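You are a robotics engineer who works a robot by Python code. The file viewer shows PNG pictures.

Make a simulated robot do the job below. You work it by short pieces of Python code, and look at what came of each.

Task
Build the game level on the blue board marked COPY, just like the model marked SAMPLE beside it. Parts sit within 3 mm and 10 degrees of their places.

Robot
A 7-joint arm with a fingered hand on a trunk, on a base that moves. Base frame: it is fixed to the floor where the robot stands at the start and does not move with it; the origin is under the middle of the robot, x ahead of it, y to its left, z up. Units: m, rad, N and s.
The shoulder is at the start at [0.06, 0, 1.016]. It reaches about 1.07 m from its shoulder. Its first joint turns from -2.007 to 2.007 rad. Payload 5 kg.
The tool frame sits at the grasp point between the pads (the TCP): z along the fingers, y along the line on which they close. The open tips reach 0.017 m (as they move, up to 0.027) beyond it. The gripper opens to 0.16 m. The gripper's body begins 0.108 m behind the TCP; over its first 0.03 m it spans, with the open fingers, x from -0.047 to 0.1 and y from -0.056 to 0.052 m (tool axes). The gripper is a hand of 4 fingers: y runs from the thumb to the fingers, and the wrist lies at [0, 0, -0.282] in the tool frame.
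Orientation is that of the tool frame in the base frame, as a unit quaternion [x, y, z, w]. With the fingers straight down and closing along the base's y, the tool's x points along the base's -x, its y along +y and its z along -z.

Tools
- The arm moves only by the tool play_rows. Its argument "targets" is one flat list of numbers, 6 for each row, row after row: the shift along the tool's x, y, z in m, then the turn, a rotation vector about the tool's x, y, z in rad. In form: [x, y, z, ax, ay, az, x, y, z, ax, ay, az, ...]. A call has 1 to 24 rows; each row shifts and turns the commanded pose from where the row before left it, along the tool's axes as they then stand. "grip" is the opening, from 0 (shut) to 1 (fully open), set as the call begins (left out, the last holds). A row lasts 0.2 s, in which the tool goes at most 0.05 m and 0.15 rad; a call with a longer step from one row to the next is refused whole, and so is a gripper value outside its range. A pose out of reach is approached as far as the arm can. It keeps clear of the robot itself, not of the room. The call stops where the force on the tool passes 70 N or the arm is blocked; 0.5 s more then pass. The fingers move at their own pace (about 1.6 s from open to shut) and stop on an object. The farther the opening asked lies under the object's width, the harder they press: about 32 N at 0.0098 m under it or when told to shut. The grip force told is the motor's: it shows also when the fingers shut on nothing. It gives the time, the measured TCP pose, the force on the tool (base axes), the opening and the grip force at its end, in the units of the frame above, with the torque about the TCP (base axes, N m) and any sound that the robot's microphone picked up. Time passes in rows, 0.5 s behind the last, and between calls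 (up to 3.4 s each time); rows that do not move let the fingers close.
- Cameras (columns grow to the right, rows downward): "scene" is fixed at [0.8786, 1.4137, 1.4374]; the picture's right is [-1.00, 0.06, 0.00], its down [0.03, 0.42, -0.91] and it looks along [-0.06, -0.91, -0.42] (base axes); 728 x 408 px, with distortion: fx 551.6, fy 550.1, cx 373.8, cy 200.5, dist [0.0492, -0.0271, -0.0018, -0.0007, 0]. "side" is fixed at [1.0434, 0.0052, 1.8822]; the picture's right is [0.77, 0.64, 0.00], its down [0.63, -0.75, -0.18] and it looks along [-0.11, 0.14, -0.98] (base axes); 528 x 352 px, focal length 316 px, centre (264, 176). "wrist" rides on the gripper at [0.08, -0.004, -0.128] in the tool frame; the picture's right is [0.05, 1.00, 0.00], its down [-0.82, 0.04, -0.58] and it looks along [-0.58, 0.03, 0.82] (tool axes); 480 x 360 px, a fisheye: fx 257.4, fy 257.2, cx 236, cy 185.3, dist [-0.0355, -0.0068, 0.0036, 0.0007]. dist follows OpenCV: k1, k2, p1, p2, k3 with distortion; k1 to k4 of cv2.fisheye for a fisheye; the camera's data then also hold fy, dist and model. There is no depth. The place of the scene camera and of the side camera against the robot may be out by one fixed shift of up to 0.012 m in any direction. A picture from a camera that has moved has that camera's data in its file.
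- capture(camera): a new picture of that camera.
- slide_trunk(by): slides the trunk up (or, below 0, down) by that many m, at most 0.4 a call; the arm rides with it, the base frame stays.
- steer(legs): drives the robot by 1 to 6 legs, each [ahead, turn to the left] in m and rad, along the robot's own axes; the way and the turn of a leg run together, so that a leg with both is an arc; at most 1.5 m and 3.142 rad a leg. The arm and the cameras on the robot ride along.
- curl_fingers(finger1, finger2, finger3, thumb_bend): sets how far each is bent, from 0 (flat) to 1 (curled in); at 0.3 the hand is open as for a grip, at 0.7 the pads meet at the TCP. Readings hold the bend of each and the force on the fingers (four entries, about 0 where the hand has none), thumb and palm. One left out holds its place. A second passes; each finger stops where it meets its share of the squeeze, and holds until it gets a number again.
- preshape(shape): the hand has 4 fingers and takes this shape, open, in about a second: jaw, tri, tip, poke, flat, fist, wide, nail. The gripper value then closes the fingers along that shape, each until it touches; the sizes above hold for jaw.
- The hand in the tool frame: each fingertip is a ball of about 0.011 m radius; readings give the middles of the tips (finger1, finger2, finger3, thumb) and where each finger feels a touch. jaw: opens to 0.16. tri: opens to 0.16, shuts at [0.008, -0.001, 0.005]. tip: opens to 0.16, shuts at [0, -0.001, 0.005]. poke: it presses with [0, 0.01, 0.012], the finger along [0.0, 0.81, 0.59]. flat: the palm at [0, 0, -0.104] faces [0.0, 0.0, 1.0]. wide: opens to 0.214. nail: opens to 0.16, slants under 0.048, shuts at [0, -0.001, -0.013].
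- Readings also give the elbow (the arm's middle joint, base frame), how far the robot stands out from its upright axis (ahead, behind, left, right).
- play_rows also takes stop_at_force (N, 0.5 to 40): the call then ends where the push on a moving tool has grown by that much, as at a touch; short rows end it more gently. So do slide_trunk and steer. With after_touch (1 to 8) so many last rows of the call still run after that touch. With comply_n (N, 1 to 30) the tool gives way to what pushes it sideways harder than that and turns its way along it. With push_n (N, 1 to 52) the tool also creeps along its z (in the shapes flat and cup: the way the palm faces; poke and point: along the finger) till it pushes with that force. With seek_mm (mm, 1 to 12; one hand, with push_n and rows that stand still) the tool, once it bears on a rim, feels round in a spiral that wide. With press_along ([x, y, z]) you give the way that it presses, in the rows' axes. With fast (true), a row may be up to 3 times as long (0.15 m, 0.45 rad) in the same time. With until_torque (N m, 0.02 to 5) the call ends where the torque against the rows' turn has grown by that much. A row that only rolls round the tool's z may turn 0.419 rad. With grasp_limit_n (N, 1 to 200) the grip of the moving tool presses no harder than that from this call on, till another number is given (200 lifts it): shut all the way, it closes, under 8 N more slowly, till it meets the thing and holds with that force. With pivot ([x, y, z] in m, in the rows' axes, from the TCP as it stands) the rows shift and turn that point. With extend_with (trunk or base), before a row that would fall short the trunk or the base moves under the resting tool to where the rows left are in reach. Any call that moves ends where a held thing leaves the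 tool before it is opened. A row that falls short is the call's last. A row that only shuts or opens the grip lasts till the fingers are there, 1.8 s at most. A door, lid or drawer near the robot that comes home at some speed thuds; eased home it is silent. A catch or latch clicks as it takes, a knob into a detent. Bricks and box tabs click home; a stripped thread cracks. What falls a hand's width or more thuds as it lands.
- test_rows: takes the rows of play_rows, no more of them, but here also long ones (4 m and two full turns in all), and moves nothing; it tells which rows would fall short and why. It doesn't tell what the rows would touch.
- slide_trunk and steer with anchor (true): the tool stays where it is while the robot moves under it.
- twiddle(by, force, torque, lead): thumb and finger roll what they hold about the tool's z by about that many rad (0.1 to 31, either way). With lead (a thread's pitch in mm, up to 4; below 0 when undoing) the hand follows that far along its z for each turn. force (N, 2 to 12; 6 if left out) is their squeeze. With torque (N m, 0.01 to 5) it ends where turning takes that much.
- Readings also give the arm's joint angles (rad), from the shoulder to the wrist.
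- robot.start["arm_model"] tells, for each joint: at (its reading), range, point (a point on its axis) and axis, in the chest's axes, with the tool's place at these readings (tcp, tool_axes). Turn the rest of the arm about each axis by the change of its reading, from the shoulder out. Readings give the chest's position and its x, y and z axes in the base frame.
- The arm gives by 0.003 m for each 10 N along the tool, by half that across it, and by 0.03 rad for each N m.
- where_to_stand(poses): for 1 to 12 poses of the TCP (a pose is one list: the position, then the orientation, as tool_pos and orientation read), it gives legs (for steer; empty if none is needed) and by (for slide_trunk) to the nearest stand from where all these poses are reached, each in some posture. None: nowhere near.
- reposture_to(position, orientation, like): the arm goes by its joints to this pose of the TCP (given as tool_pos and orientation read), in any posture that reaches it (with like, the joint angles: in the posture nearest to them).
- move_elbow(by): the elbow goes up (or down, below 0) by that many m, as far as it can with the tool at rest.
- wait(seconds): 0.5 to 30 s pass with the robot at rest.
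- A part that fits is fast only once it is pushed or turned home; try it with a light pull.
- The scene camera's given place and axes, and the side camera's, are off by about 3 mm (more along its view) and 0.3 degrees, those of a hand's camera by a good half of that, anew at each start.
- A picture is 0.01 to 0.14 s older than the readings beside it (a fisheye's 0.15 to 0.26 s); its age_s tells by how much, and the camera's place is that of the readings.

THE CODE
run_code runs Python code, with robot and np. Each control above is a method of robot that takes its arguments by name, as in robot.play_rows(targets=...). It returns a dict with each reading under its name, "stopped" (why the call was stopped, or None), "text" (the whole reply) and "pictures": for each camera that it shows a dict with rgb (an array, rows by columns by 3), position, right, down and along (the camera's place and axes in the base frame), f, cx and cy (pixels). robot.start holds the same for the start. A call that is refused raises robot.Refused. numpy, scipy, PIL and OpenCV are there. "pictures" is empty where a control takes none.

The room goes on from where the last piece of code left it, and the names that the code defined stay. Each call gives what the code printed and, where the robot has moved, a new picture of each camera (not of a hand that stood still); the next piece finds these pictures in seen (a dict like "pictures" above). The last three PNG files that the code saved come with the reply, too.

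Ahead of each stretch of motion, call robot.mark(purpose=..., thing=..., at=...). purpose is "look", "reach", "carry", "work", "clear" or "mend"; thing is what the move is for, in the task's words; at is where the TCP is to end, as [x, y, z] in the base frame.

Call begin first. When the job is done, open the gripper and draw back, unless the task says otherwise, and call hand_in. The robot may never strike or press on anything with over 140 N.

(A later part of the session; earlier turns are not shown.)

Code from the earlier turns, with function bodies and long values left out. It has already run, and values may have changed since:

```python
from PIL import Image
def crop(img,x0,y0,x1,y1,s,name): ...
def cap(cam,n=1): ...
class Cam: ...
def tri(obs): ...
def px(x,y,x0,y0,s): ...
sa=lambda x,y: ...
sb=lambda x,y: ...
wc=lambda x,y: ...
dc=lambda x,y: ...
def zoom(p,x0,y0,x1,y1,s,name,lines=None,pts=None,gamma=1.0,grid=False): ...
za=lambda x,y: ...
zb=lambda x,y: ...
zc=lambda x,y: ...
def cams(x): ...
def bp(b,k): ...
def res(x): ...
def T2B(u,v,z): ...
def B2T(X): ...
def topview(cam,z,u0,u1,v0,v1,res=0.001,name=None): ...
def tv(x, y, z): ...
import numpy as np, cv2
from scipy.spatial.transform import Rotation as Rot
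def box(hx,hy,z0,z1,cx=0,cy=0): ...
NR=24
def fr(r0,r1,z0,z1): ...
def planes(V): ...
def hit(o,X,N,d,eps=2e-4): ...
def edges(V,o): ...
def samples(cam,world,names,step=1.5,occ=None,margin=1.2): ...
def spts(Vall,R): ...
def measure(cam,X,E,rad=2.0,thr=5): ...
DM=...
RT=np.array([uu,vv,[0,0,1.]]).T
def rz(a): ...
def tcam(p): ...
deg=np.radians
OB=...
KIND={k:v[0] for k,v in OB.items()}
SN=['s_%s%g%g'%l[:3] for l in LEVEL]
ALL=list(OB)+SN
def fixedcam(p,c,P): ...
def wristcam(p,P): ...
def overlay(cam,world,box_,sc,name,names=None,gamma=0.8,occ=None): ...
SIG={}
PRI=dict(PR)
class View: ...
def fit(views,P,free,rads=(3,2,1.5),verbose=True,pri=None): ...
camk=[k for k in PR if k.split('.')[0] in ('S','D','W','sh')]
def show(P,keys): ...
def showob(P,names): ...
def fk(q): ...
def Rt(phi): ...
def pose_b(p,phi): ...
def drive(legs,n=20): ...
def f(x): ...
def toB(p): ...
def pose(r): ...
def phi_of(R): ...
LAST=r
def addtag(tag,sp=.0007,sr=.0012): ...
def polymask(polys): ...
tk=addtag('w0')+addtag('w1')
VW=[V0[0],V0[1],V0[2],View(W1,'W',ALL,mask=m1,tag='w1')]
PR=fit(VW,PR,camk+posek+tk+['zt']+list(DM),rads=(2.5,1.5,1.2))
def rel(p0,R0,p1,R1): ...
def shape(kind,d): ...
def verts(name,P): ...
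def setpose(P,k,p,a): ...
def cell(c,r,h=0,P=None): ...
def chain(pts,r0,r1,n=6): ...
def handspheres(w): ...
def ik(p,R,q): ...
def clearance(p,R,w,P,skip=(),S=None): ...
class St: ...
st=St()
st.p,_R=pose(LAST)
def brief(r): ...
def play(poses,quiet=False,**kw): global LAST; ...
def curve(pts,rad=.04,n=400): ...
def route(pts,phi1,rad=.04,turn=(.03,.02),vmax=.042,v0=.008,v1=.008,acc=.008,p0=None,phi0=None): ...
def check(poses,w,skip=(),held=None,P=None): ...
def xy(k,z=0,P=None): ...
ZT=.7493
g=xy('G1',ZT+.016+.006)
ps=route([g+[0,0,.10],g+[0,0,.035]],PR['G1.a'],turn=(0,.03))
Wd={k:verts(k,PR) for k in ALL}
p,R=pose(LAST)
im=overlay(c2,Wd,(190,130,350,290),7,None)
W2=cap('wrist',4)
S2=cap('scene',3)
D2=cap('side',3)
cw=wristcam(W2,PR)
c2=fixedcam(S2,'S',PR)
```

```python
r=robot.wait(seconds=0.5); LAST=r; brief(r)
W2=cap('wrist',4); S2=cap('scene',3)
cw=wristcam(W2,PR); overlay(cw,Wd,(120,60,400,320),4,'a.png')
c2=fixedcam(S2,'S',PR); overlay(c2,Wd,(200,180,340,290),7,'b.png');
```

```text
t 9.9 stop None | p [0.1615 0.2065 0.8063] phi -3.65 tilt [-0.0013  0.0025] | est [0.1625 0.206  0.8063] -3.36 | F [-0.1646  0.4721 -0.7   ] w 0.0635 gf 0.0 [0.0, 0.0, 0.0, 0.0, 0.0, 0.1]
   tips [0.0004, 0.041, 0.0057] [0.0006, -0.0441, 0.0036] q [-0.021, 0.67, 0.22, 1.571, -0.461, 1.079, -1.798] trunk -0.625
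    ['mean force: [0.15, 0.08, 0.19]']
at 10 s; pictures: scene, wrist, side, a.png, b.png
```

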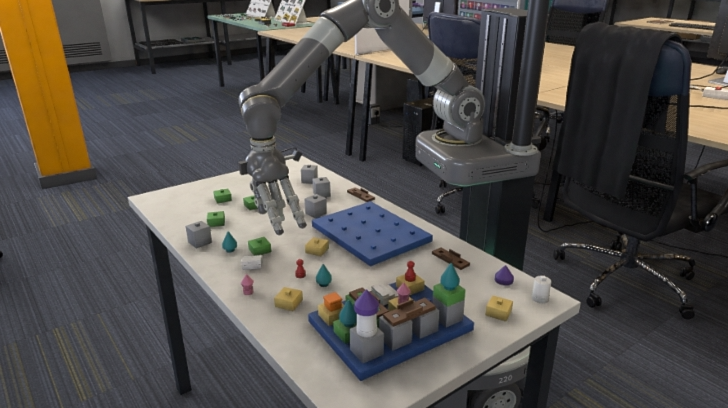

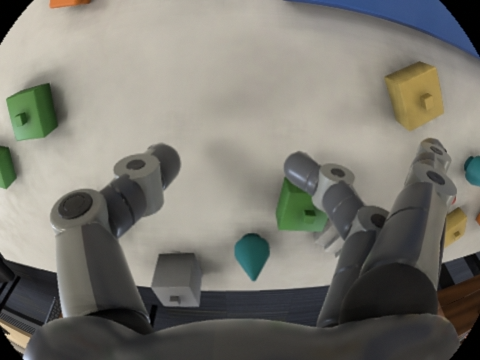

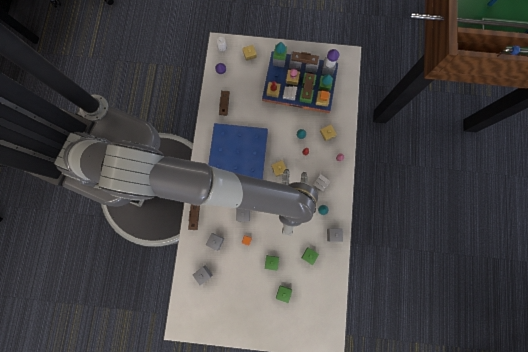

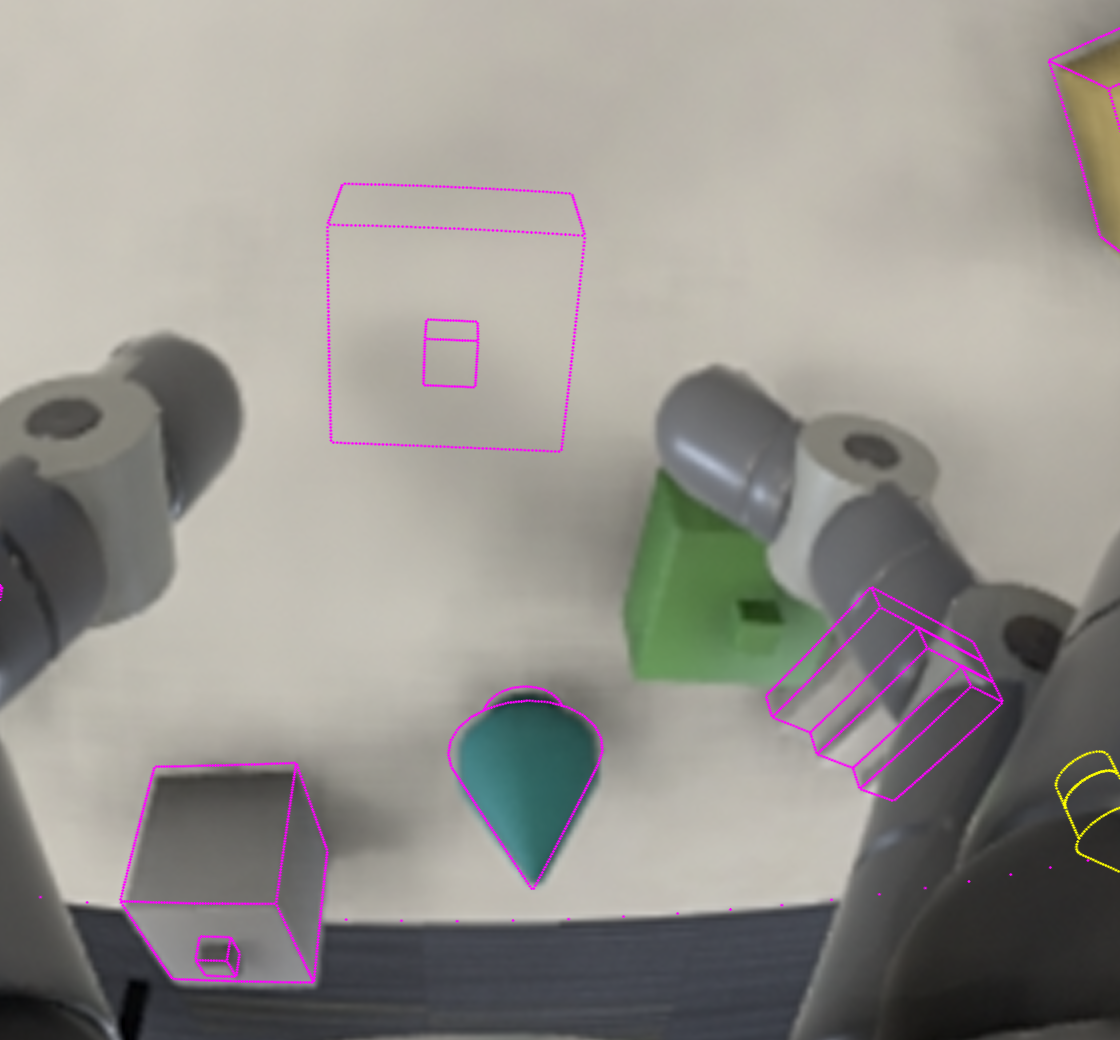

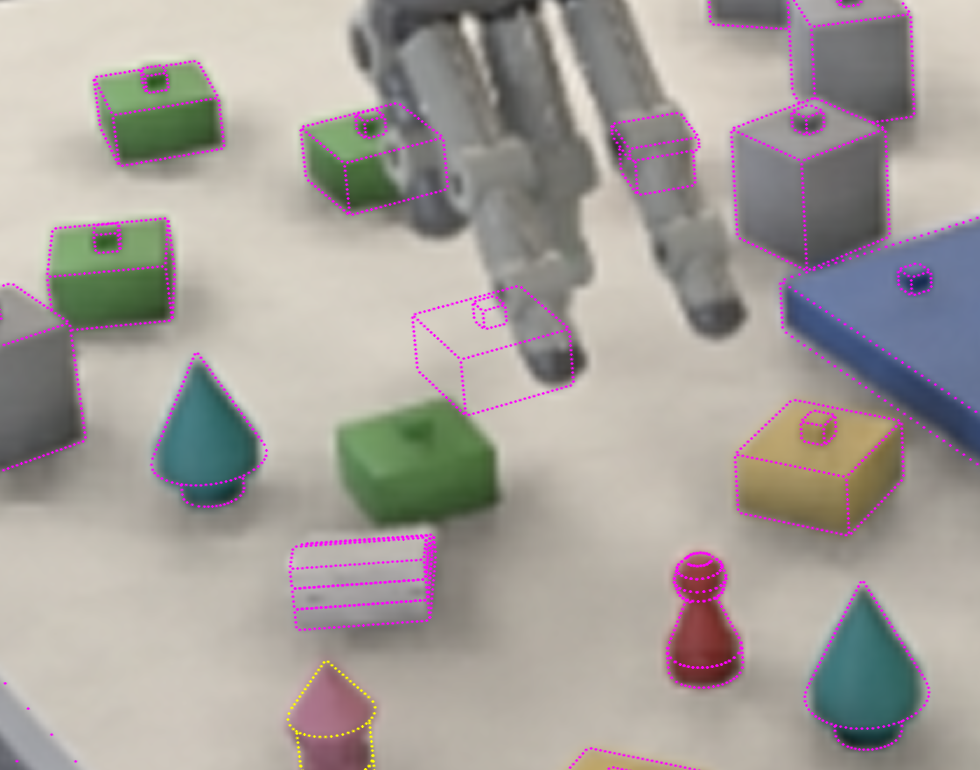

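```python
ct=Cam(W2,np.array([.0805,-.004,-.128]),np.array([[.0501,-.815,-.5774],[.9987,.0409,.0289],[0,-.5781,.816]]))
def onx(uv,x):
    d=ct.ray(np.array(uv,float)); return ct.pos+d*(x-ct.pos[0])/d[0]
f4=lambda x,y:px(x,y,120,60,4)
for nm,uv,x in (('f DIP',f4(872,450),.0125),('f PIP',f4(1035,642),.014),('t IP',f4(63,418),.014),('t MP',(75,205),.016),
   ('open f DIP',px(1140,540,0,0,3),.0125),('open t IP',px(245,492,0,0,3),.014),('open t MP',px(225,612,0,0,3),.016),('idle DIP',(437,150),.043),('idle PIP',(437,178),.044)):
    print(nm,onx(uv,x))
zoom(W2,0,100,480,360,3,'a.png');
```

```text
f DIP [ 0.0125  0.0552 -0.0154]
f PIP [ 0.014   0.0619 -0.0561]
t IP [ 0.014  -0.0532 -0.0186]
t MP [ 0.016  -0.0701 -0.0564]
open f DIP [ 0.0125  0.0815 -0.0205]
open t IP [ 0.014  -0.0882 -0.019 ]
open t MP [ 0.016  -0.0708 -0.0556]
idle DIP [ 0.043   0.1019 -0.0361]
idle PIP [ 0.044   0.0739 -0.0663]
at 10 s; pictures: a.png
```

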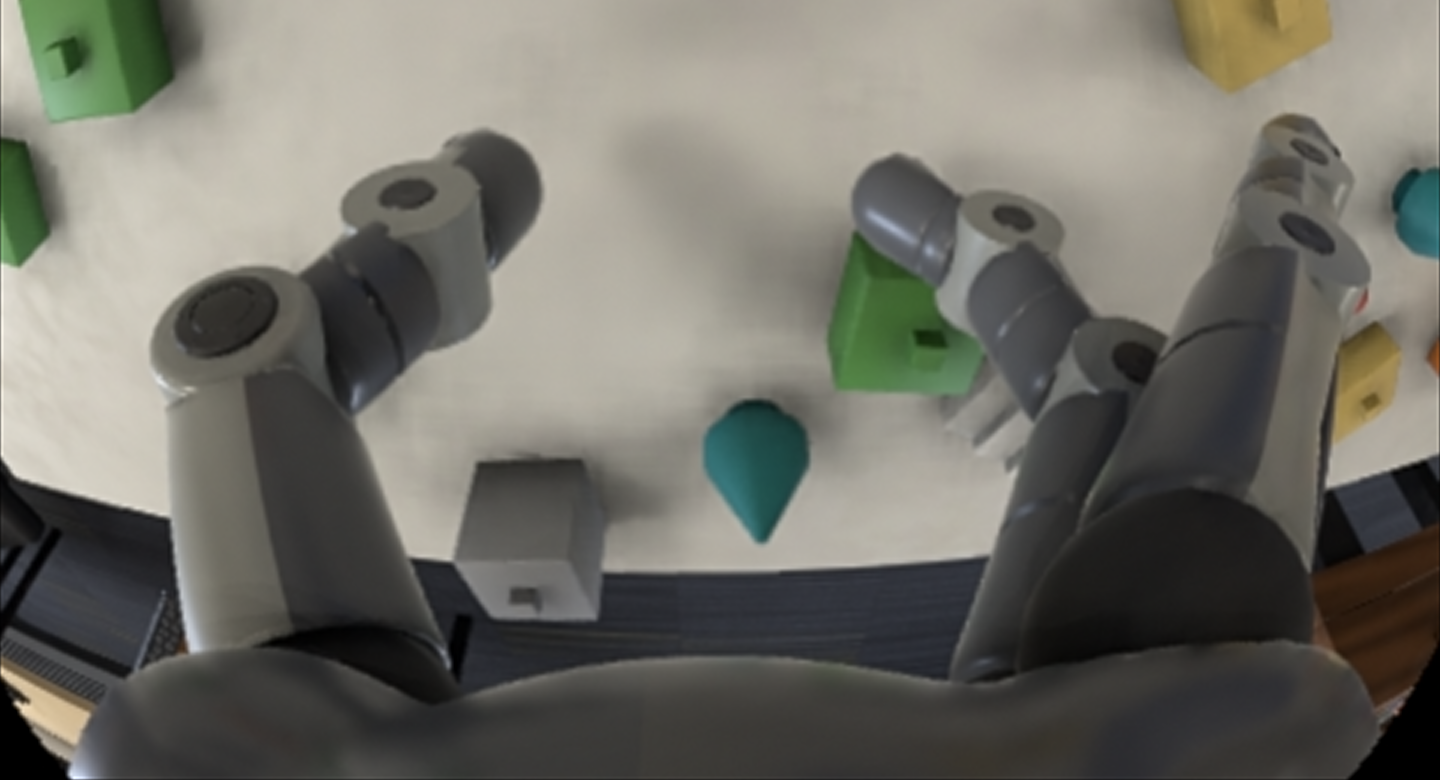

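```python
def seg(a,b,r0,r1,n): 
    t=np.linspace(0,1,n)[:,None]; return np.c_[np.array(a)*(1-t)+np.array(b)*t,r0*(1-t)+r1*t]
def handspheres(w=None,tips=None,dense=1):
    if tips is None: tips=[(.03,.124,-.0145),(0,w/2+.010,.006),(-.03,.124,-.0145),(0,-w/2-.012,.004)]
    f=np.array(tips[1],float); t=np.array(tips[3],float)
    a=np.radians(np.interp(f[1],[.011,.041,.09],[54,33,-18])); dip=f+.026*np.array([0,np.sin(a),-np.cos(a)]); pip=np.array([0,np.interp(f[1],[.011,.041,.09],[.05,.062,.066]),np.interp(f[1],[.011,.041,.09],[-.048,-.056,-.057])])
    a=np.radians(np.interp(-t[1],[.013,.044,.093],[45,22,-12])); ip=t+.025*np.array([0,-np.sin(a),-np.cos(a)]); mp=np.array([0,-np.interp(-t[1],[.013,.044,.093],[.058,.070,.071]),-.056])
    d=dense
    S=[seg(f,dip,.011,.0115,4*d),seg(dip,pip,.0145,.015,5*d),seg(pip,(0,.035,-.11),.015,.014,5*d),seg(t,ip,.011,.0125,4*d),seg(ip,mp,.016,.018,5*d),seg(mp,(0,-.04,-.115),.018,.016,5*d)]
    for i in (0,2):
        q=np.array(tips[i],float); x=q[0]; S+=[seg(q,(x,.103,-.036),.011,.0115,4*d),seg((x,.103,-.036),(x,.036,-.11),.0145,.016,10*d)]
    if dense==1: S.append(np.array([[x,y_,-.128,.022] for x in (-.03,0,.03,.06,.085) for y_ in (-.03,0,.03)]))
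    return np.concatenate(S)
_Y,_X=np.mgrid[:360,:480]; _rays=ct.ray(np.stack([_X,_Y],-1).astype(float))
def handmask(tips,grow=.003):
    S=handspheres(tips=tips,dense=2); m=np.zeros((360,480),bool)
    for x,y,z,rr in S:
        c=np.array([x,y,z])-ct.pos; d=np.linalg.norm(c); m|=(_rays@c/d)>np.cos(np.arcsin(min(1,(rr+grow)/d)))
    m[312:]=True; m|=np.hypot(_X-238,_Y-183)>268
    return m
mk=handmask(LAST['fingertips']); im=W2['rgb'].copy(); im[mk]=im[mk]*.6+np.array([100,0,0]); Image.fromarray(im).resize((960,720)).save('a.png')
PR['G1.x'],PR['G1.y']=cw.onz(f4(760,630),ZT+.031)[:2]; PRI['G1.x'],PRI['G1.y']=PR['G1.x'],PR['G1.y']
LOOSE=[k for k in OB if k not in('table','copy','sample')]
tk2=addtag('w2'); vw=View(W2,'W',ALL,mask=mk,tag='w2')
PR=fit([vw,View(S2,'S',['G1'],ALL)],PR,tk2+['G1.x','G1.y','G1.a'],rads=(5,3,2,1.5)); showob(PR,['G1']); show(PR,tk2)
Wd={k:verts(k,PR) for k in ALL}; overlay(vw.cam(PR),Wd,(120,60,400,320),4,'b.png')
for k in ('G1',):
    for i in range(-2,2):
        ph=PR[k+'.a']+i*np.pi/2; print(np.degrees(ph),clearance(xy(k,ZT+.022),Rt(ph),.06,PR,skip=(k,)))
```

```text
n 1131 median |e| 0.252
G1 0.1001 0.2685 -6.9 | 
w2.0=0.9  w2.1=-1.4  w2.2=-1.5  w2.3=1.2  w2.4=1.7  w2.5=0.1
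-186.94713054416033 (np.float64(0.003790232945718102), 'stairs', np.int64(14))
-96.94713054416033 (np.float64(0.013830923662329716), 'tree2', np.int64(1))
-6.947130544160334 (np.float64(0.002651857117779705), 'stairs', np.int64(0))
83.05286945583966 (np.float64(0.007714674856160356), 'Y2', np.int64(42))
at 10 s; pictures: a.png, b.png
```

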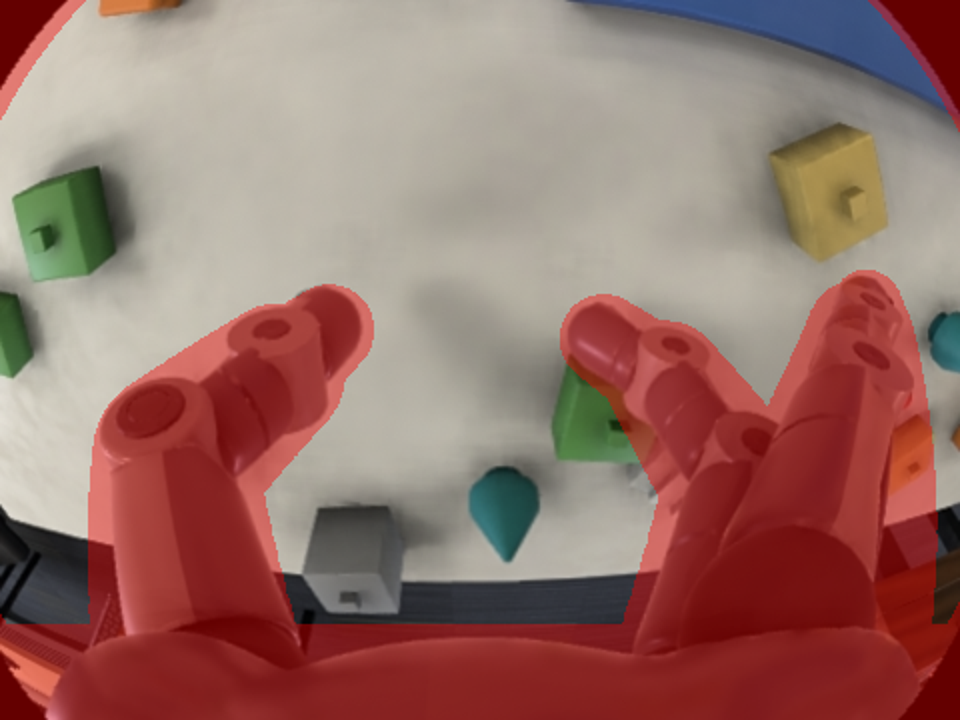

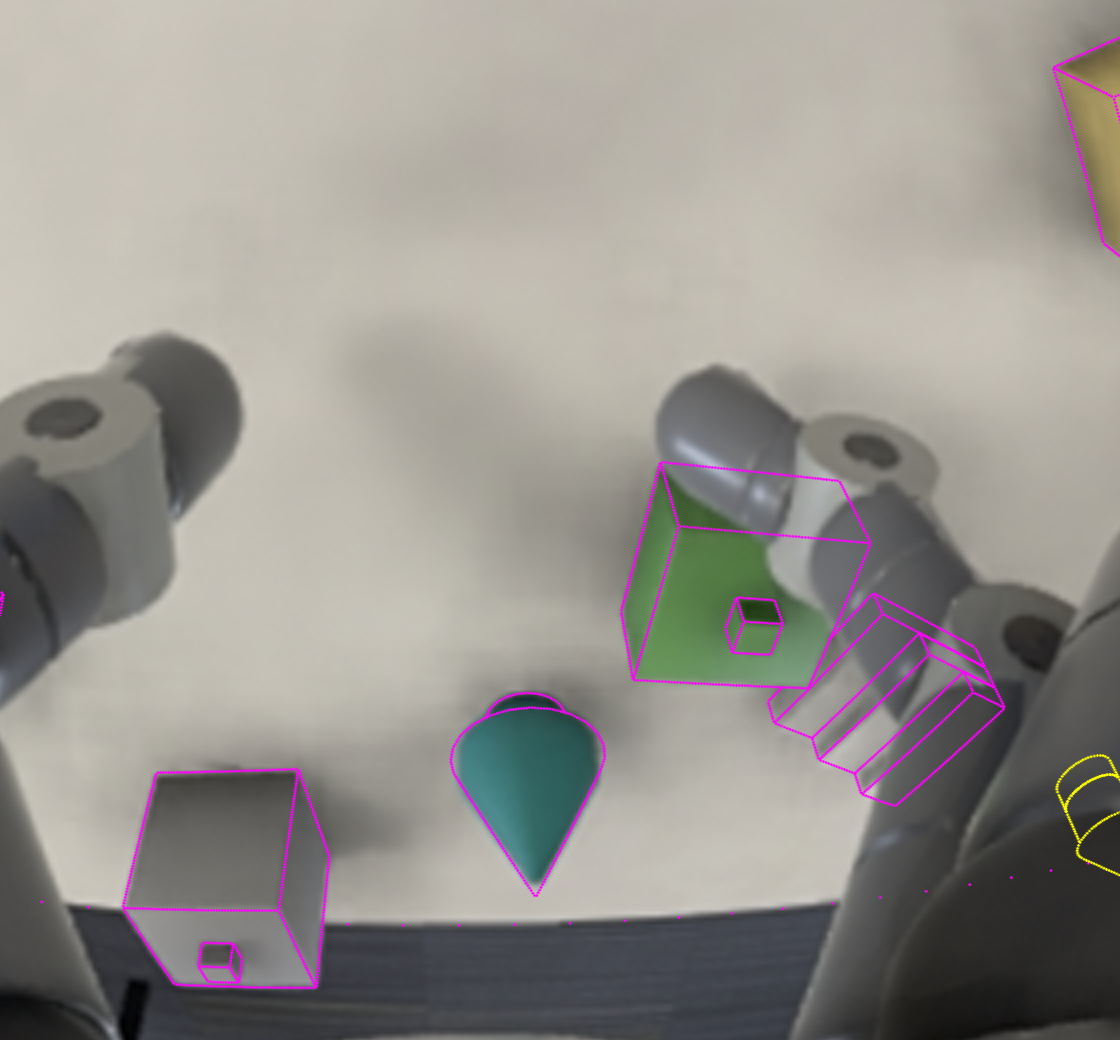

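```python
def newinst(old,new,x,y,a,z=None):
    KIND[new]=KIND[old]
    for e,v,sg in (('.x',x,.01),('.y',y,.01),('.a',a,.2)): PR[new+e]=PRI[new+e]=float(v); SIG[new+e]=sg
    if z is not None:
        for e,v,sg in (('.z',z,.001),('.rx',0,.002),('.ry',0,.002)): PR[new+e]=PRI[new+e]=float(v); SIG[new+e]=sg
    if old in ALL: ALL[ALL.index(old)]=new
newinst('G1','G1b',PR['G1.x'],PR['G1.y'],PR['G1.a'])
PR['G1.x'],PR['G1.y'],PR['G1.a']=.1629,.2058,deg(-3.4); PRI['G1.x'],PRI['G1.y']=.1629,.2058
VW.append(View(W2,'W',ALL,mask=mk,tag='w2')); TK=tk+tk2
def pk(names): return [k+e for k in names for e in ('.x','.y','.a') if not(e=='.a' and KIND[k] in('tree','pink','red','roof'))]
def refit(views=None,rads=(1.5,1.2),dims=True):
    global PR
    views=views or VW; names=sorted({k for v in views for k in v.names if k not in SN}); tags=[v.tag+'.%d'%i for v in views if v.tag for i in range(6)]
    ex=[k+e for k in names if k+'.z' in PR for e in('.z','.rx','.ry')]
    PR=fit(views,PR,camk+pk(names)+ex+sorted(set(tags))+['zt']+(list(DM) if dims else []),rads=rads)
    show(PR,['zt','BT','h1','h2','bw','sw','sh','pitch']); show(PR,[k for k in camk if k[0]=='W']); showob(PR,['copy'])
    for v in views:
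        if v.tag: print(v.tag,np.array([PR[v.tag+'.%d'%i]*1000 for i in range(6)]).round(1),end=' ')
    print()
refit(); showob(PR,['G1b'])
g=xy('G1b',ZT+.022)
ps=route([st.p+[-.01,.01,.035],g+[0,0,.075],g+[0,0,.035]],PR['G1b.a']-np.pi/2,turn=(.01,.015)); check(ps,.062)
```

```text
n 11421 median |e| 0.205
zt=749.0  BT=21.5  h1=23.6  h2=48.0  bw=21.7  sw=4.6  sh=7.8  pitch=62.1
W.0=1.6  W.1=-0.4  W.2=-0.5  W.3=-0.9  W.4=1.7  W.5=-0.9
copy -0.0009 0.0011 0.0 | 
w0 [0.2 0.6 0.2 0.3 0.  0.8] w1 [-0.5 -0.1  0.6 -0.7 -1.  -0.6] w2 [ 0.4 -0.5 -0.8  0.3  1.   0.1] 
G1b 0.0990 0.2684 -6.7 | 
14 rows; clear mm: 36 40 43 43 43 44 45 46 47 48 45 39 32 23
at 10 s; pictures: none, as the robot has not moved
```

```python
NV=[2]
def look(extra=(),n=3,names=None,rads=(4,2.5,1.5),add=True,pic=(90,40,390,300),sc=4,fname='a.png'):
    """fit the view's own offset (and listed parameters) from a still hand-camera picture"""
    global PR
    Wp=cap('wrist',n); NV[0]+=1; tag='w%d'%NV[0]; t=addtag(tag)
    v=View(Wp,'W',names or ALL,ALL,mask=handmask(LAST['fingertips']),tag=tag); v.est=(st.p.copy(),st.phi); v.meas=pose(LAST)
    PR=fit([v],PR,t+list(extra),rads=rads); print(tag,np.array([PR[k]*1000 for k in t]).round(1))
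    if add: VW.append(v)
    if pic: overlay(v.cam(PR),{k:verts(k,PR) for k in ALL},pic,sc,fname)
    return v
robot.mark(purpose='reach',thing='green block',at=toB(g))
r=play(ps,w=.062)
v=look(pk(['G1b'])); showob(PR,['G1b'])
```

```text
t 13.2 stop None | p [0.1    0.2689 0.8042] phi -96.85 tilt [-0.0036 -0.0017] | est [0.0993 0.2686 0.8057] -96.66 | F [-0.9701  0.1702 -0.2   ] w 0.0624 gf 0.0 [0.0, 0.0, 0.0, 0.0, 0.0, 0.1]
   tips [0.0007, 0.0412, 0.006] [0.0006, -0.0441, 0.0036] q [-0.353, 0.799, -0.112, 1.319, -0.241, 1.208, -0.281] trunk -0.625
    ["joints allow a turn about the tool's z of: [4.712, -3.142]"]
n 1522 median |e| 0.316
w3 [ 0.3 -0.   0.8 -0.1 -2.4  2.4]
G1b 0.0985 0.2686 -6.2 |
at 13 s; pictures: scene, wrist, side, a.png
```

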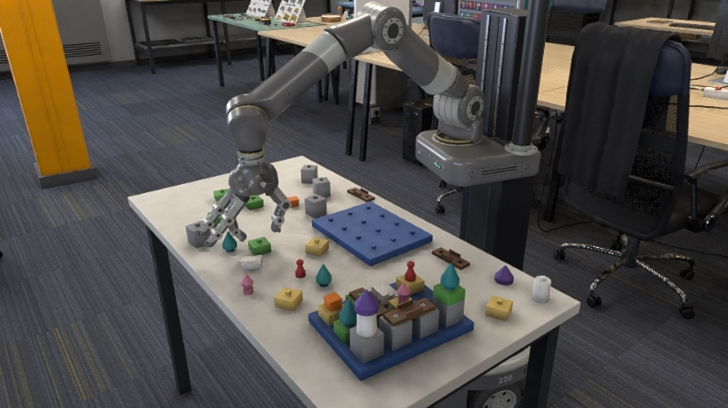

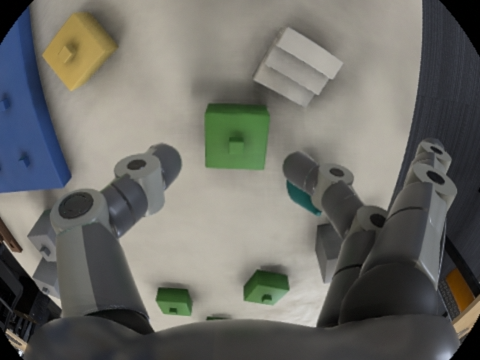

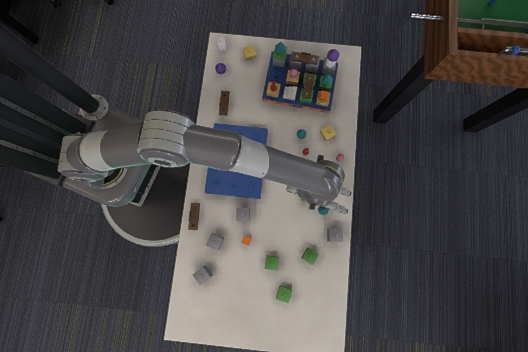

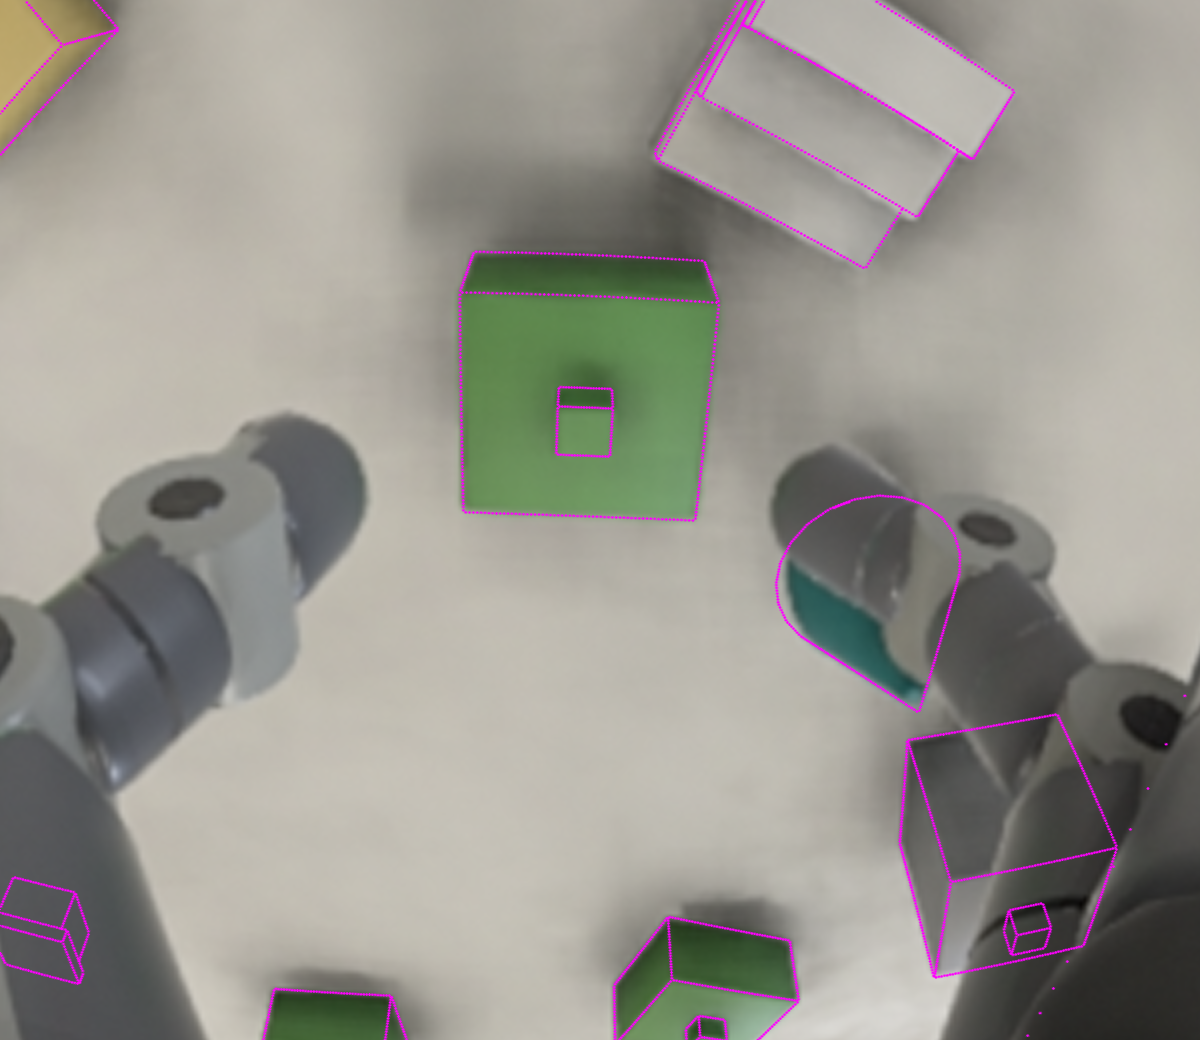

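```python
refit()
def mount():
    ps=[];rs=[]
    for v in VW:
        if hasattr(v,'meas'):
            c=tcam(v.p); p,R=v.meas; ps.append(R.T@(c.pos-p)); rs.append(R.T@c.R)
    return np.array(ps),rs
print(mount()[0])
MP=np.array([.0803,-.004,-.128]); MR=ct.R
def toolfrom(v,P=None):
    P=P or PR; c=tcam(v.p).moved(np.array([P[v.tag+'.%d'%i] for i in range(3)]),[P[v.tag+'.%d'%i] for i in (3,4,5)])
    R=c.R@MR.T; return c.pos-R@MP,R
pt,Rv=toolfrom(v); print(pt,np.degrees(phi_of(Rv)),Rot.from_matrix(Rv@Rt(phi_of(Rv)).T).as_rotvec(),st.p,v.meas[0]); showob(PR,['G1b'])
def sync(v,wv=.7):
    pt,Rv=toolfrom(v); st.p=st.p+(pt-st.p)*wv; st.phi+=((phi_of(Rv)-st.phi+np.pi)%(2*np.pi)-np.pi)*.5; st.R=Rt(st.phi)
def near(a,ref,m=np.pi/2): return a+np.round((ref-a)/m)*m
def line(p1,phi1,fr_=(.15,.45,.78,.95,1)):
    return [(st.p+(np.array(p1)-st.p)*np.array([min(1,f*1.8),min(1,f*1.8),f]),st.phi+(phi1-st.phi)*min(1,f*1.8)) for f in fr_]
def grasppose(k,gz,phi=None):
    ph=near(PR[k+'.a'],st.phi) if phi is None else phi
    return xy(k,PR['zt']+gz+.005)-Rt(ph)@[.0005,-.0014,0],ph
sync(v); g,ph=grasppose('G1b',.016); ps=line(g,ph); check(ps,.062)
r=play(ps)
r=play([(st.p,st.phi)],w=0,grasp_limit_n=10)
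```

```text
n 12958 median |e| 0.218
zt=749.0  BT=21.4  h1=23.5  h2=48.0  bw=21.7  sw=4.6  sh=7.9  pitch=62.1
W.0=2.1  W.1=-0.2  W.2=-0.4  W.3=-1.6  W.4=1.9  W.5=-1.4
copy -0.0012 0.0015 0.1 | 
w0 [ 0.   0.6 -0.  -0.1  0.4  0.2] w1 [-0.5 -0.   0.4 -1.2 -0.8 -0.9] w2 [ 0.4 -0.5 -1.   0.4  0.9 -0.2] w3 [ 0.1  0.   0.7 -0.2 -1.1  1.3] 
[[ 0.08   -0.0064 -0.1304]]
[0.1001 0.2668 0.8073] -96.84545472195266 [-0.0019 -0.0016 -0.    ] [0.0993 0.2686 0.8057] [0.1    0.2689 0.8042]
G1b 0.0985 0.2689 -6.5 | 
5 rows; clear mm: 18 12 9:G1b 9:G1b 9:G1b
t 14.6 stop None | p [0.0984 0.2704 0.7688] phi -96.75 tilt [-0.001  -0.0027] | est [0.0991 0.2703 0.77  ] -96.47 | F [ 0.4149 -0.279  -0.3   ] w 0.0624 gf 0.0 [0.0, 0.1, 0.0, 0.0, 0.0, 0.1]
   tips [0.0007, 0.0412, 0.006] [0.0006, -0.0441, 0.0036] q [-0.347, 0.855, -0.103, 1.319, -0.218, 1.14, -0.26] trunk -0.625
    ["joints allow a turn about the tool's z of: [4.538, -3.142]"]
t 16.3 stop None | p [0.0986 0.2703 0.7687] phi -96.75 tilt [-0.001  -0.0027] | est [0.0991 0.2703 0.77  ] -96.47 | F [-0.2475  0.5279  0.2   ] w 0.0399 gf 10.5 [0.0, 8.4, 0.1, 0.0, 8.4, 0.0]
   tips [0.0005, 0.0307, 0.0065] [-0.0004, -0.0322, 0.0038] q [-0.347, 0.855, -0.103, 1.319, -0.218, 1.14, -0.26] trunk -0.625
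    ['mean force: [0.14, -0.03, -0.14]', 'touch: [-, [0.0002, 0.0223, 0.0062], -, [0.0001, -0.0215, 0.0034]]', "joints allow a turn about the tool's z of: [4.538, -3.142]"]
at 16 s; pictures: scene, wrist, side
```

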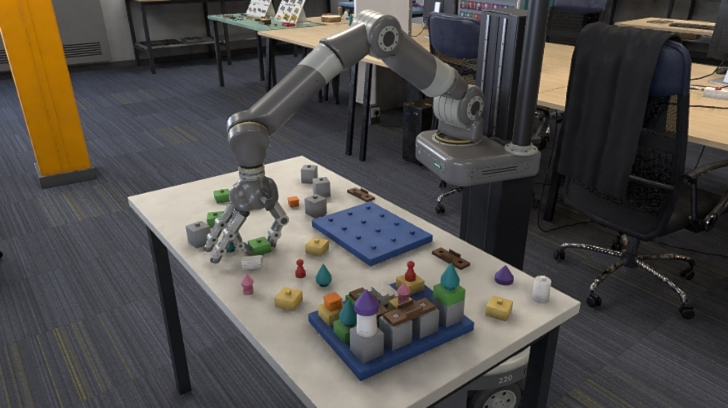

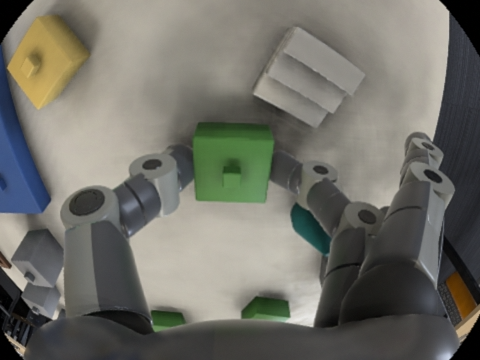

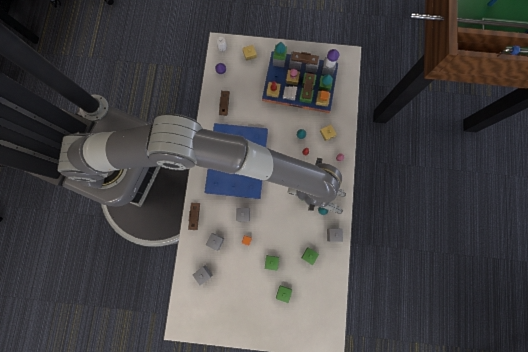

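```python
NI=[0]
def objpose(k,P=None):
    P=P or PR
    if k+'.z' in P: return np.array([P[k+'.x'],P[k+'.y'],P[k+'.z']]),Rot.from_rotvec([P[k+'.rx'],P[k+'.ry'],0]).as_matrix()@rz(P[k+'.a'])
    return xy(k,P['zt'],P),rz(P[k+'.a'])
def inst(old,x,y,a,z=None):
    NI[0]+=1; new=old.split('_')[0]+'_%d'%NI[0]; newinst(old,new,x,y,a,z); return new
def grasped(k,pic=(130,70,350,250),sc=5,sxy=.002):
    h=inst(k,PR[k+'.x'],PR[k+'.y'],PR[k+'.a']); SIG[h+'.x']=SIG[h+'.y']=sxy; SIG[h+'.a']=.05
    v=look(pk([h]),pic=pic,sc=sc); sync(v,.5)
    c=v.cam(PR); p,R=objpose(h); st.held=h; st.inc=(c.R.T@(p-c.pos),c.R.T@R)
    pt,Rv=toolfrom(v); st.int=Rv.T@(p-pt); st.da=PR[h+'.a']-st.phi
    print('moved by pinch',(xy(h)-xy(k))[:2]*1000,'%.1f deg'%np.degrees(PR[h+'.a']-PR[k+'.a']),'in tool',st.int*1000,'da %.1f'%np.degrees(st.da))
def heldspheres():
    V=np.concatenate([np.r_[V,(V+np.roll(V,1,0))/2] if len(V)==8 else V[::3] for V in shape(KIND[st.held],PR)])
    return np.c_[V@(Rt(0).T@rz(st.da)).T+st.int,np.zeros(len(V))]
def carry(target,a,hover=.017,zs=.85,via=None,go=True,turn=(.04,.02),thing=''):
    ph=a-st.da; g=np.array(target)-Rt(ph)@st.int; st.target=(np.array(target),a)
    pts=[np.r_[st.p[:2],zs]]+(via or [])+[np.r_[g[:2],max(zs,g[2]+hover+.025)],g+[0,0,hover]]
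    ps=route(pts,ph,turn=turn,v0=.006,v1=.005); check(ps,LAST['grip_width'],skip=(st.held,),held=heldspheres()); st.ps=ps; st.g=g; print('phi',np.degrees(ph))
    if go: docarry(thing)
def docarry(thing):
    robot.mark(purpose='carry',thing=thing,at=toB(st.g))
    for i in range(0,len(st.ps),24): play(st.ps[i:i+24])
def hoverlook(pic=(60,20,420,310),sc=4,stilt=.03):
    global PR
    Wp=cap('wrist',4); NV[0]+=1; tag='w%d'%NV[0]; t=addtag(tag); mk=handmask(LAST['fingertips'])
    h=inst(st.held,0,0,0,0); st.held=h
    v=View(Wp,'W',[k for k in ALL if k!=h],ALL,mask=mk,tag=tag); v.est=(st.p.copy(),st.phi); v.meas=pose(LAST)
    def put():
        c=v.cam(PR); p=c.pos+c.R@st.inc[0]; R=c.R@st.inc[1]; a=near(np.arctan2(R[1,0],R[0,0]),st.phi+st.da,2*np.pi); w=Rot.from_matrix(R@rz(-a)).as_rotvec()
        for e,x,sg in zip(('.x','.y','.z','.a','.rx','.ry'),[*p,a,w[0],w[1]],(.0015,.0015,.0004,.03,stilt,stilt)): PR[h+e]=PRI[h+e]=float(x); SIG[h+e]=sg
    put(); PR=fit([v],PR,t,rads=(4,2.5,1.5)); put(); p0=objpose(h)[0]; a0=PR[h+'.a']
    v2=View(Wp,'W',[h],ALL,mask=mk,tag=tag)
    PR=fit([v2],PR,pk([h])+[h+e for e in('.z','.rx','.ry')],rads=(3,2,1.5)); VW.append(v); sync(v,.5)
    p,R=objpose(h); st.pred=p0
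    print(tag,np.array([PR[k]*1000 for k in t]).round(1),'held - predicted',((p-p0)*1000).round(2),'da %.1f'%np.degrees(PR[h+'.a']-a0),'tilt deg',np.degrees([PR[h+'.rx'],PR[h+'.ry']]).round(1))
    print('held - target',((p-st.target[0])*1000).round(2),'yaw %.1f'%np.degrees(PR[h+'.a']-st.target[1]))
    overlay(v.cam(PR),{k:verts(k,PR) for k in ALL},pic,sc,'a.png'); return v
grasped('G1b')
carry(cell(3,1),0,zs=.84,go=False)
```

```text
n 1443 median |e| 0.348
w4 [ 0.4 -0.3 -0.8  0.2  0.4  3.1]
moved by pinch [0.1485 0.3964] 0.2 deg in tool [ 1.3954 -0.2373 19.8173] da 90.3
13 rows; clear mm: 14 15 28 42 39 40 50 50 50 48 38 24 17
phi -90.29033511058155
at 16 s; pictures: a.png
```

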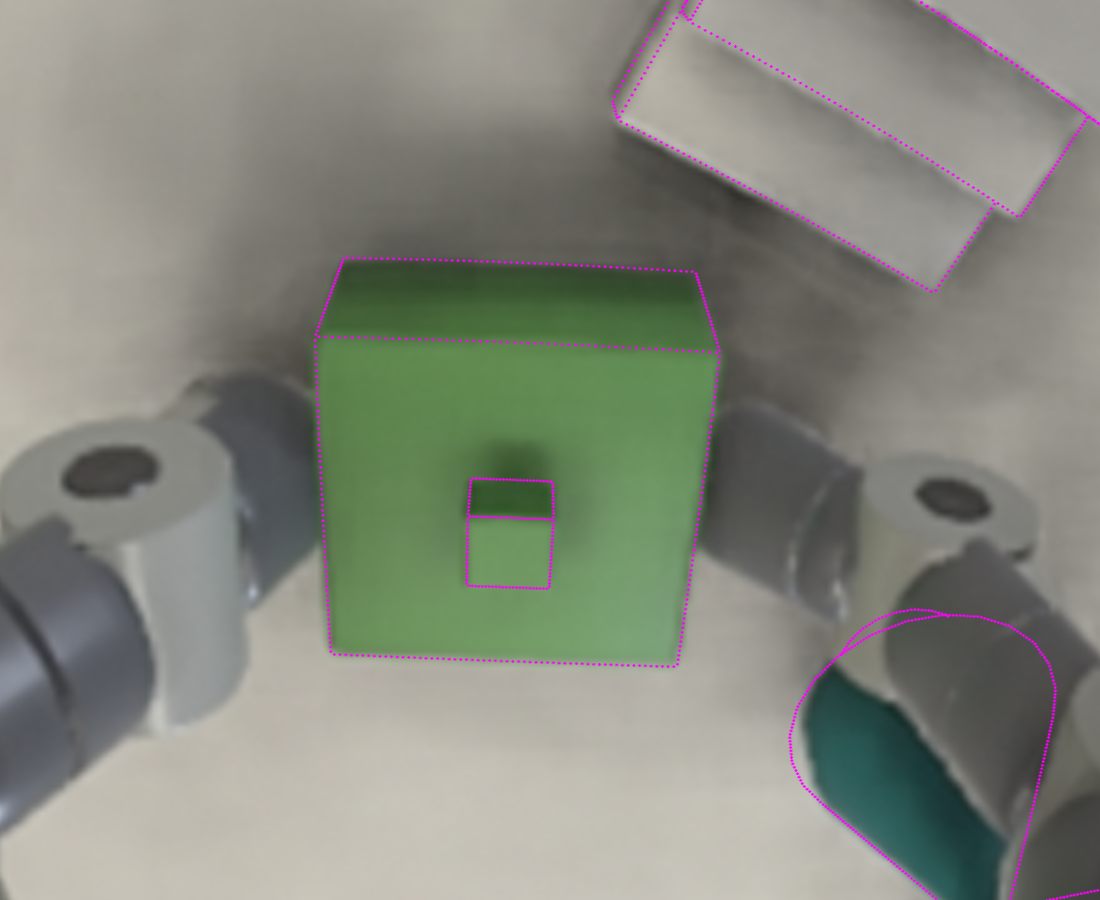

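```python
docarry('green block')
v=hoverlook(pic=(0,0,480,320),sc=3)
```

```text
t 19.4 stop None | p [0.0913 0.0046 0.8063] phi -90.48 tilt [0.0018 0.0009] | est [0.0927 0.0026 0.807 ] -90.29 | F [-0.1388 -0.0272  0.4   ] w 0.0393 gf 9.9 [0.0, 8.5, 0.0, 0.0, 8.6, 0.0]
   tips [0.0005, 0.0307, 0.0065] [-0.0004, -0.0322, 0.0038] q [-0.368, 0.246, -0.082, 2.265, -0.157, 0.735, -0.215] trunk -0.625
    ['touch: [-, [-0.0003, 0.0222, 0.0064], -, [-0.0004, -0.0225, 0.0043]]', "joints allow a turn about the tool's z of: [5.236, -3.491]"]
n 1003 median |e| 0.249
n 250 median |e| 0.298
w5 [ 1.6 -1.3  1.2  1.6 -3.5 -0.2] held - predicted [-0.07 -0.07 -0.31] da -0.5 tilt deg [-1.2 -0. ]
held - target [-0.1   0.1  16.79] yaw -0.5
at 19 s; pictures: scene, wrist, side, a.png
```

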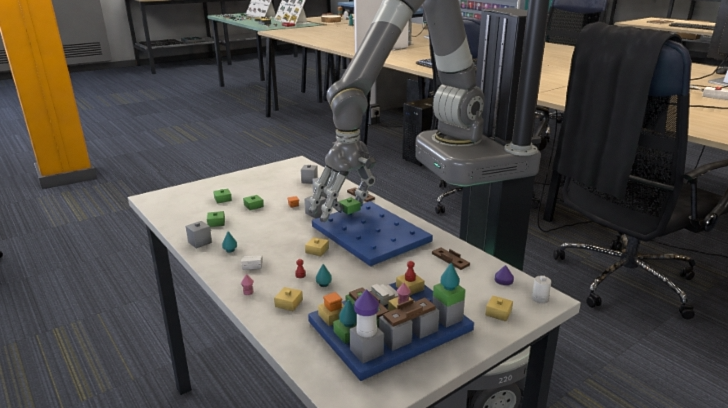

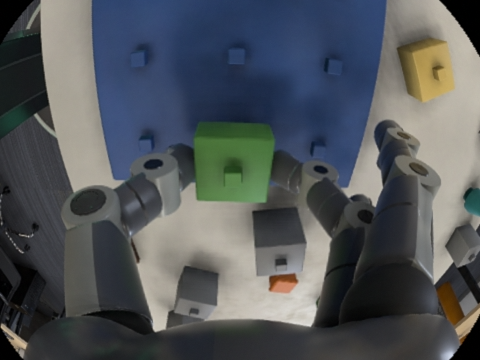

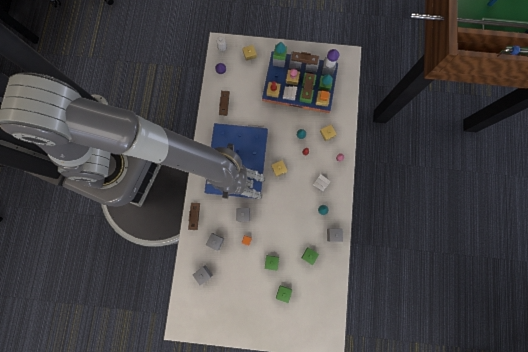

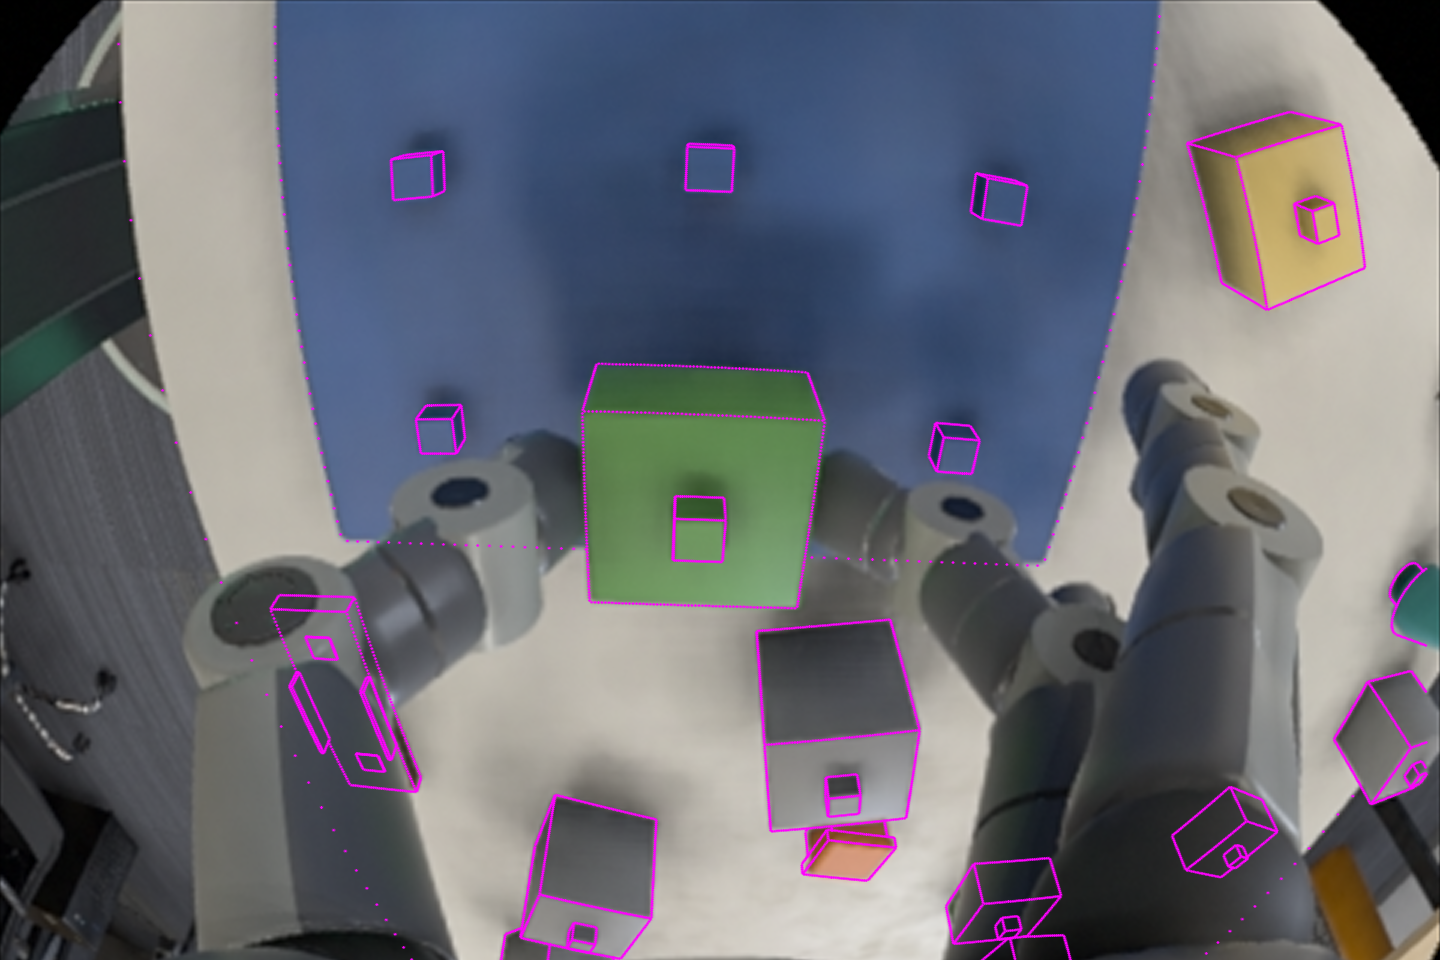

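```python
print(LAST['fingertips'],LAST['bend'])
def lower(extra=.003,force=3.,corr=(0,0),go=True):
    p,R=objpose(st.held); t,a=st.target; d=t-p; d[:2]+=corr
    if KIND[st.held] in('tree','pink','red','roof','tower'): da=0
    else: da=a-PR[st.held+'.a']
    H=-d[2]; st.z0=st.p[2]; st.H=H; st.m0=pose(LAST)[0]
    zs=[.003]+list(np.linspace(.003,H+extra,max(2,int(np.ceil((H+extra-.003)/.0045)))+1)[1:])
    ps=[(st.p+[d[0],d[1],-z],st.phi+da) for z in zs]
    r=play(ps,stop_at_force=force)
    print('went down %.1f of %.1f mm'%((st.z0-st.p[2])*1000,H*1000))
    return r
r=lower()
```

```text
[[0.0299, 0.0978, 0.0042], [0.0005, 0.0307, 0.0065], [-0.0294, 0.0963, 0.0053], [-0.0004, -0.0322, 0.0038]] [0.24, 0.6, 0.26, 0.6]
t 21.0 stop stopped in row 5: the force on the tool changed by as much as was asked; the commanded pose now lies on the row's line, as far along as the tool got | p [0.091  0.004  0.7904] phi -89.97 tilt [0. 0.] | est [0.091  0.004  0.7904] -89.97 | F [ 0.8041 -0.0586  1.4   ] w 0.0396 gf 9.8 [0.0, 9.4, 0.0, 0.0, 9.8, 0.0]
   tips [0.0005, 0.0307, 0.0065] [-0.0004, -0.0322, 0.0038] q [-0.363, 0.279, -0.077, 2.272, -0.14, 0.686, -0.213] trunk -0.625
    ['touch: [-, [-0.0002, 0.0223, 0.0055], -, [0.0006, -0.0224, 0.0041]]', "joints allow a turn about the tool's z of: [5.061, -3.491]", "stopped in row 5: the force on the tool changed by as much as was asked; the commanded pose now lies on the row's line, as far along as the tool got"]
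went down 16.8 of 16.8 mm
at 21 s; pictures: scene, wrist, side
```

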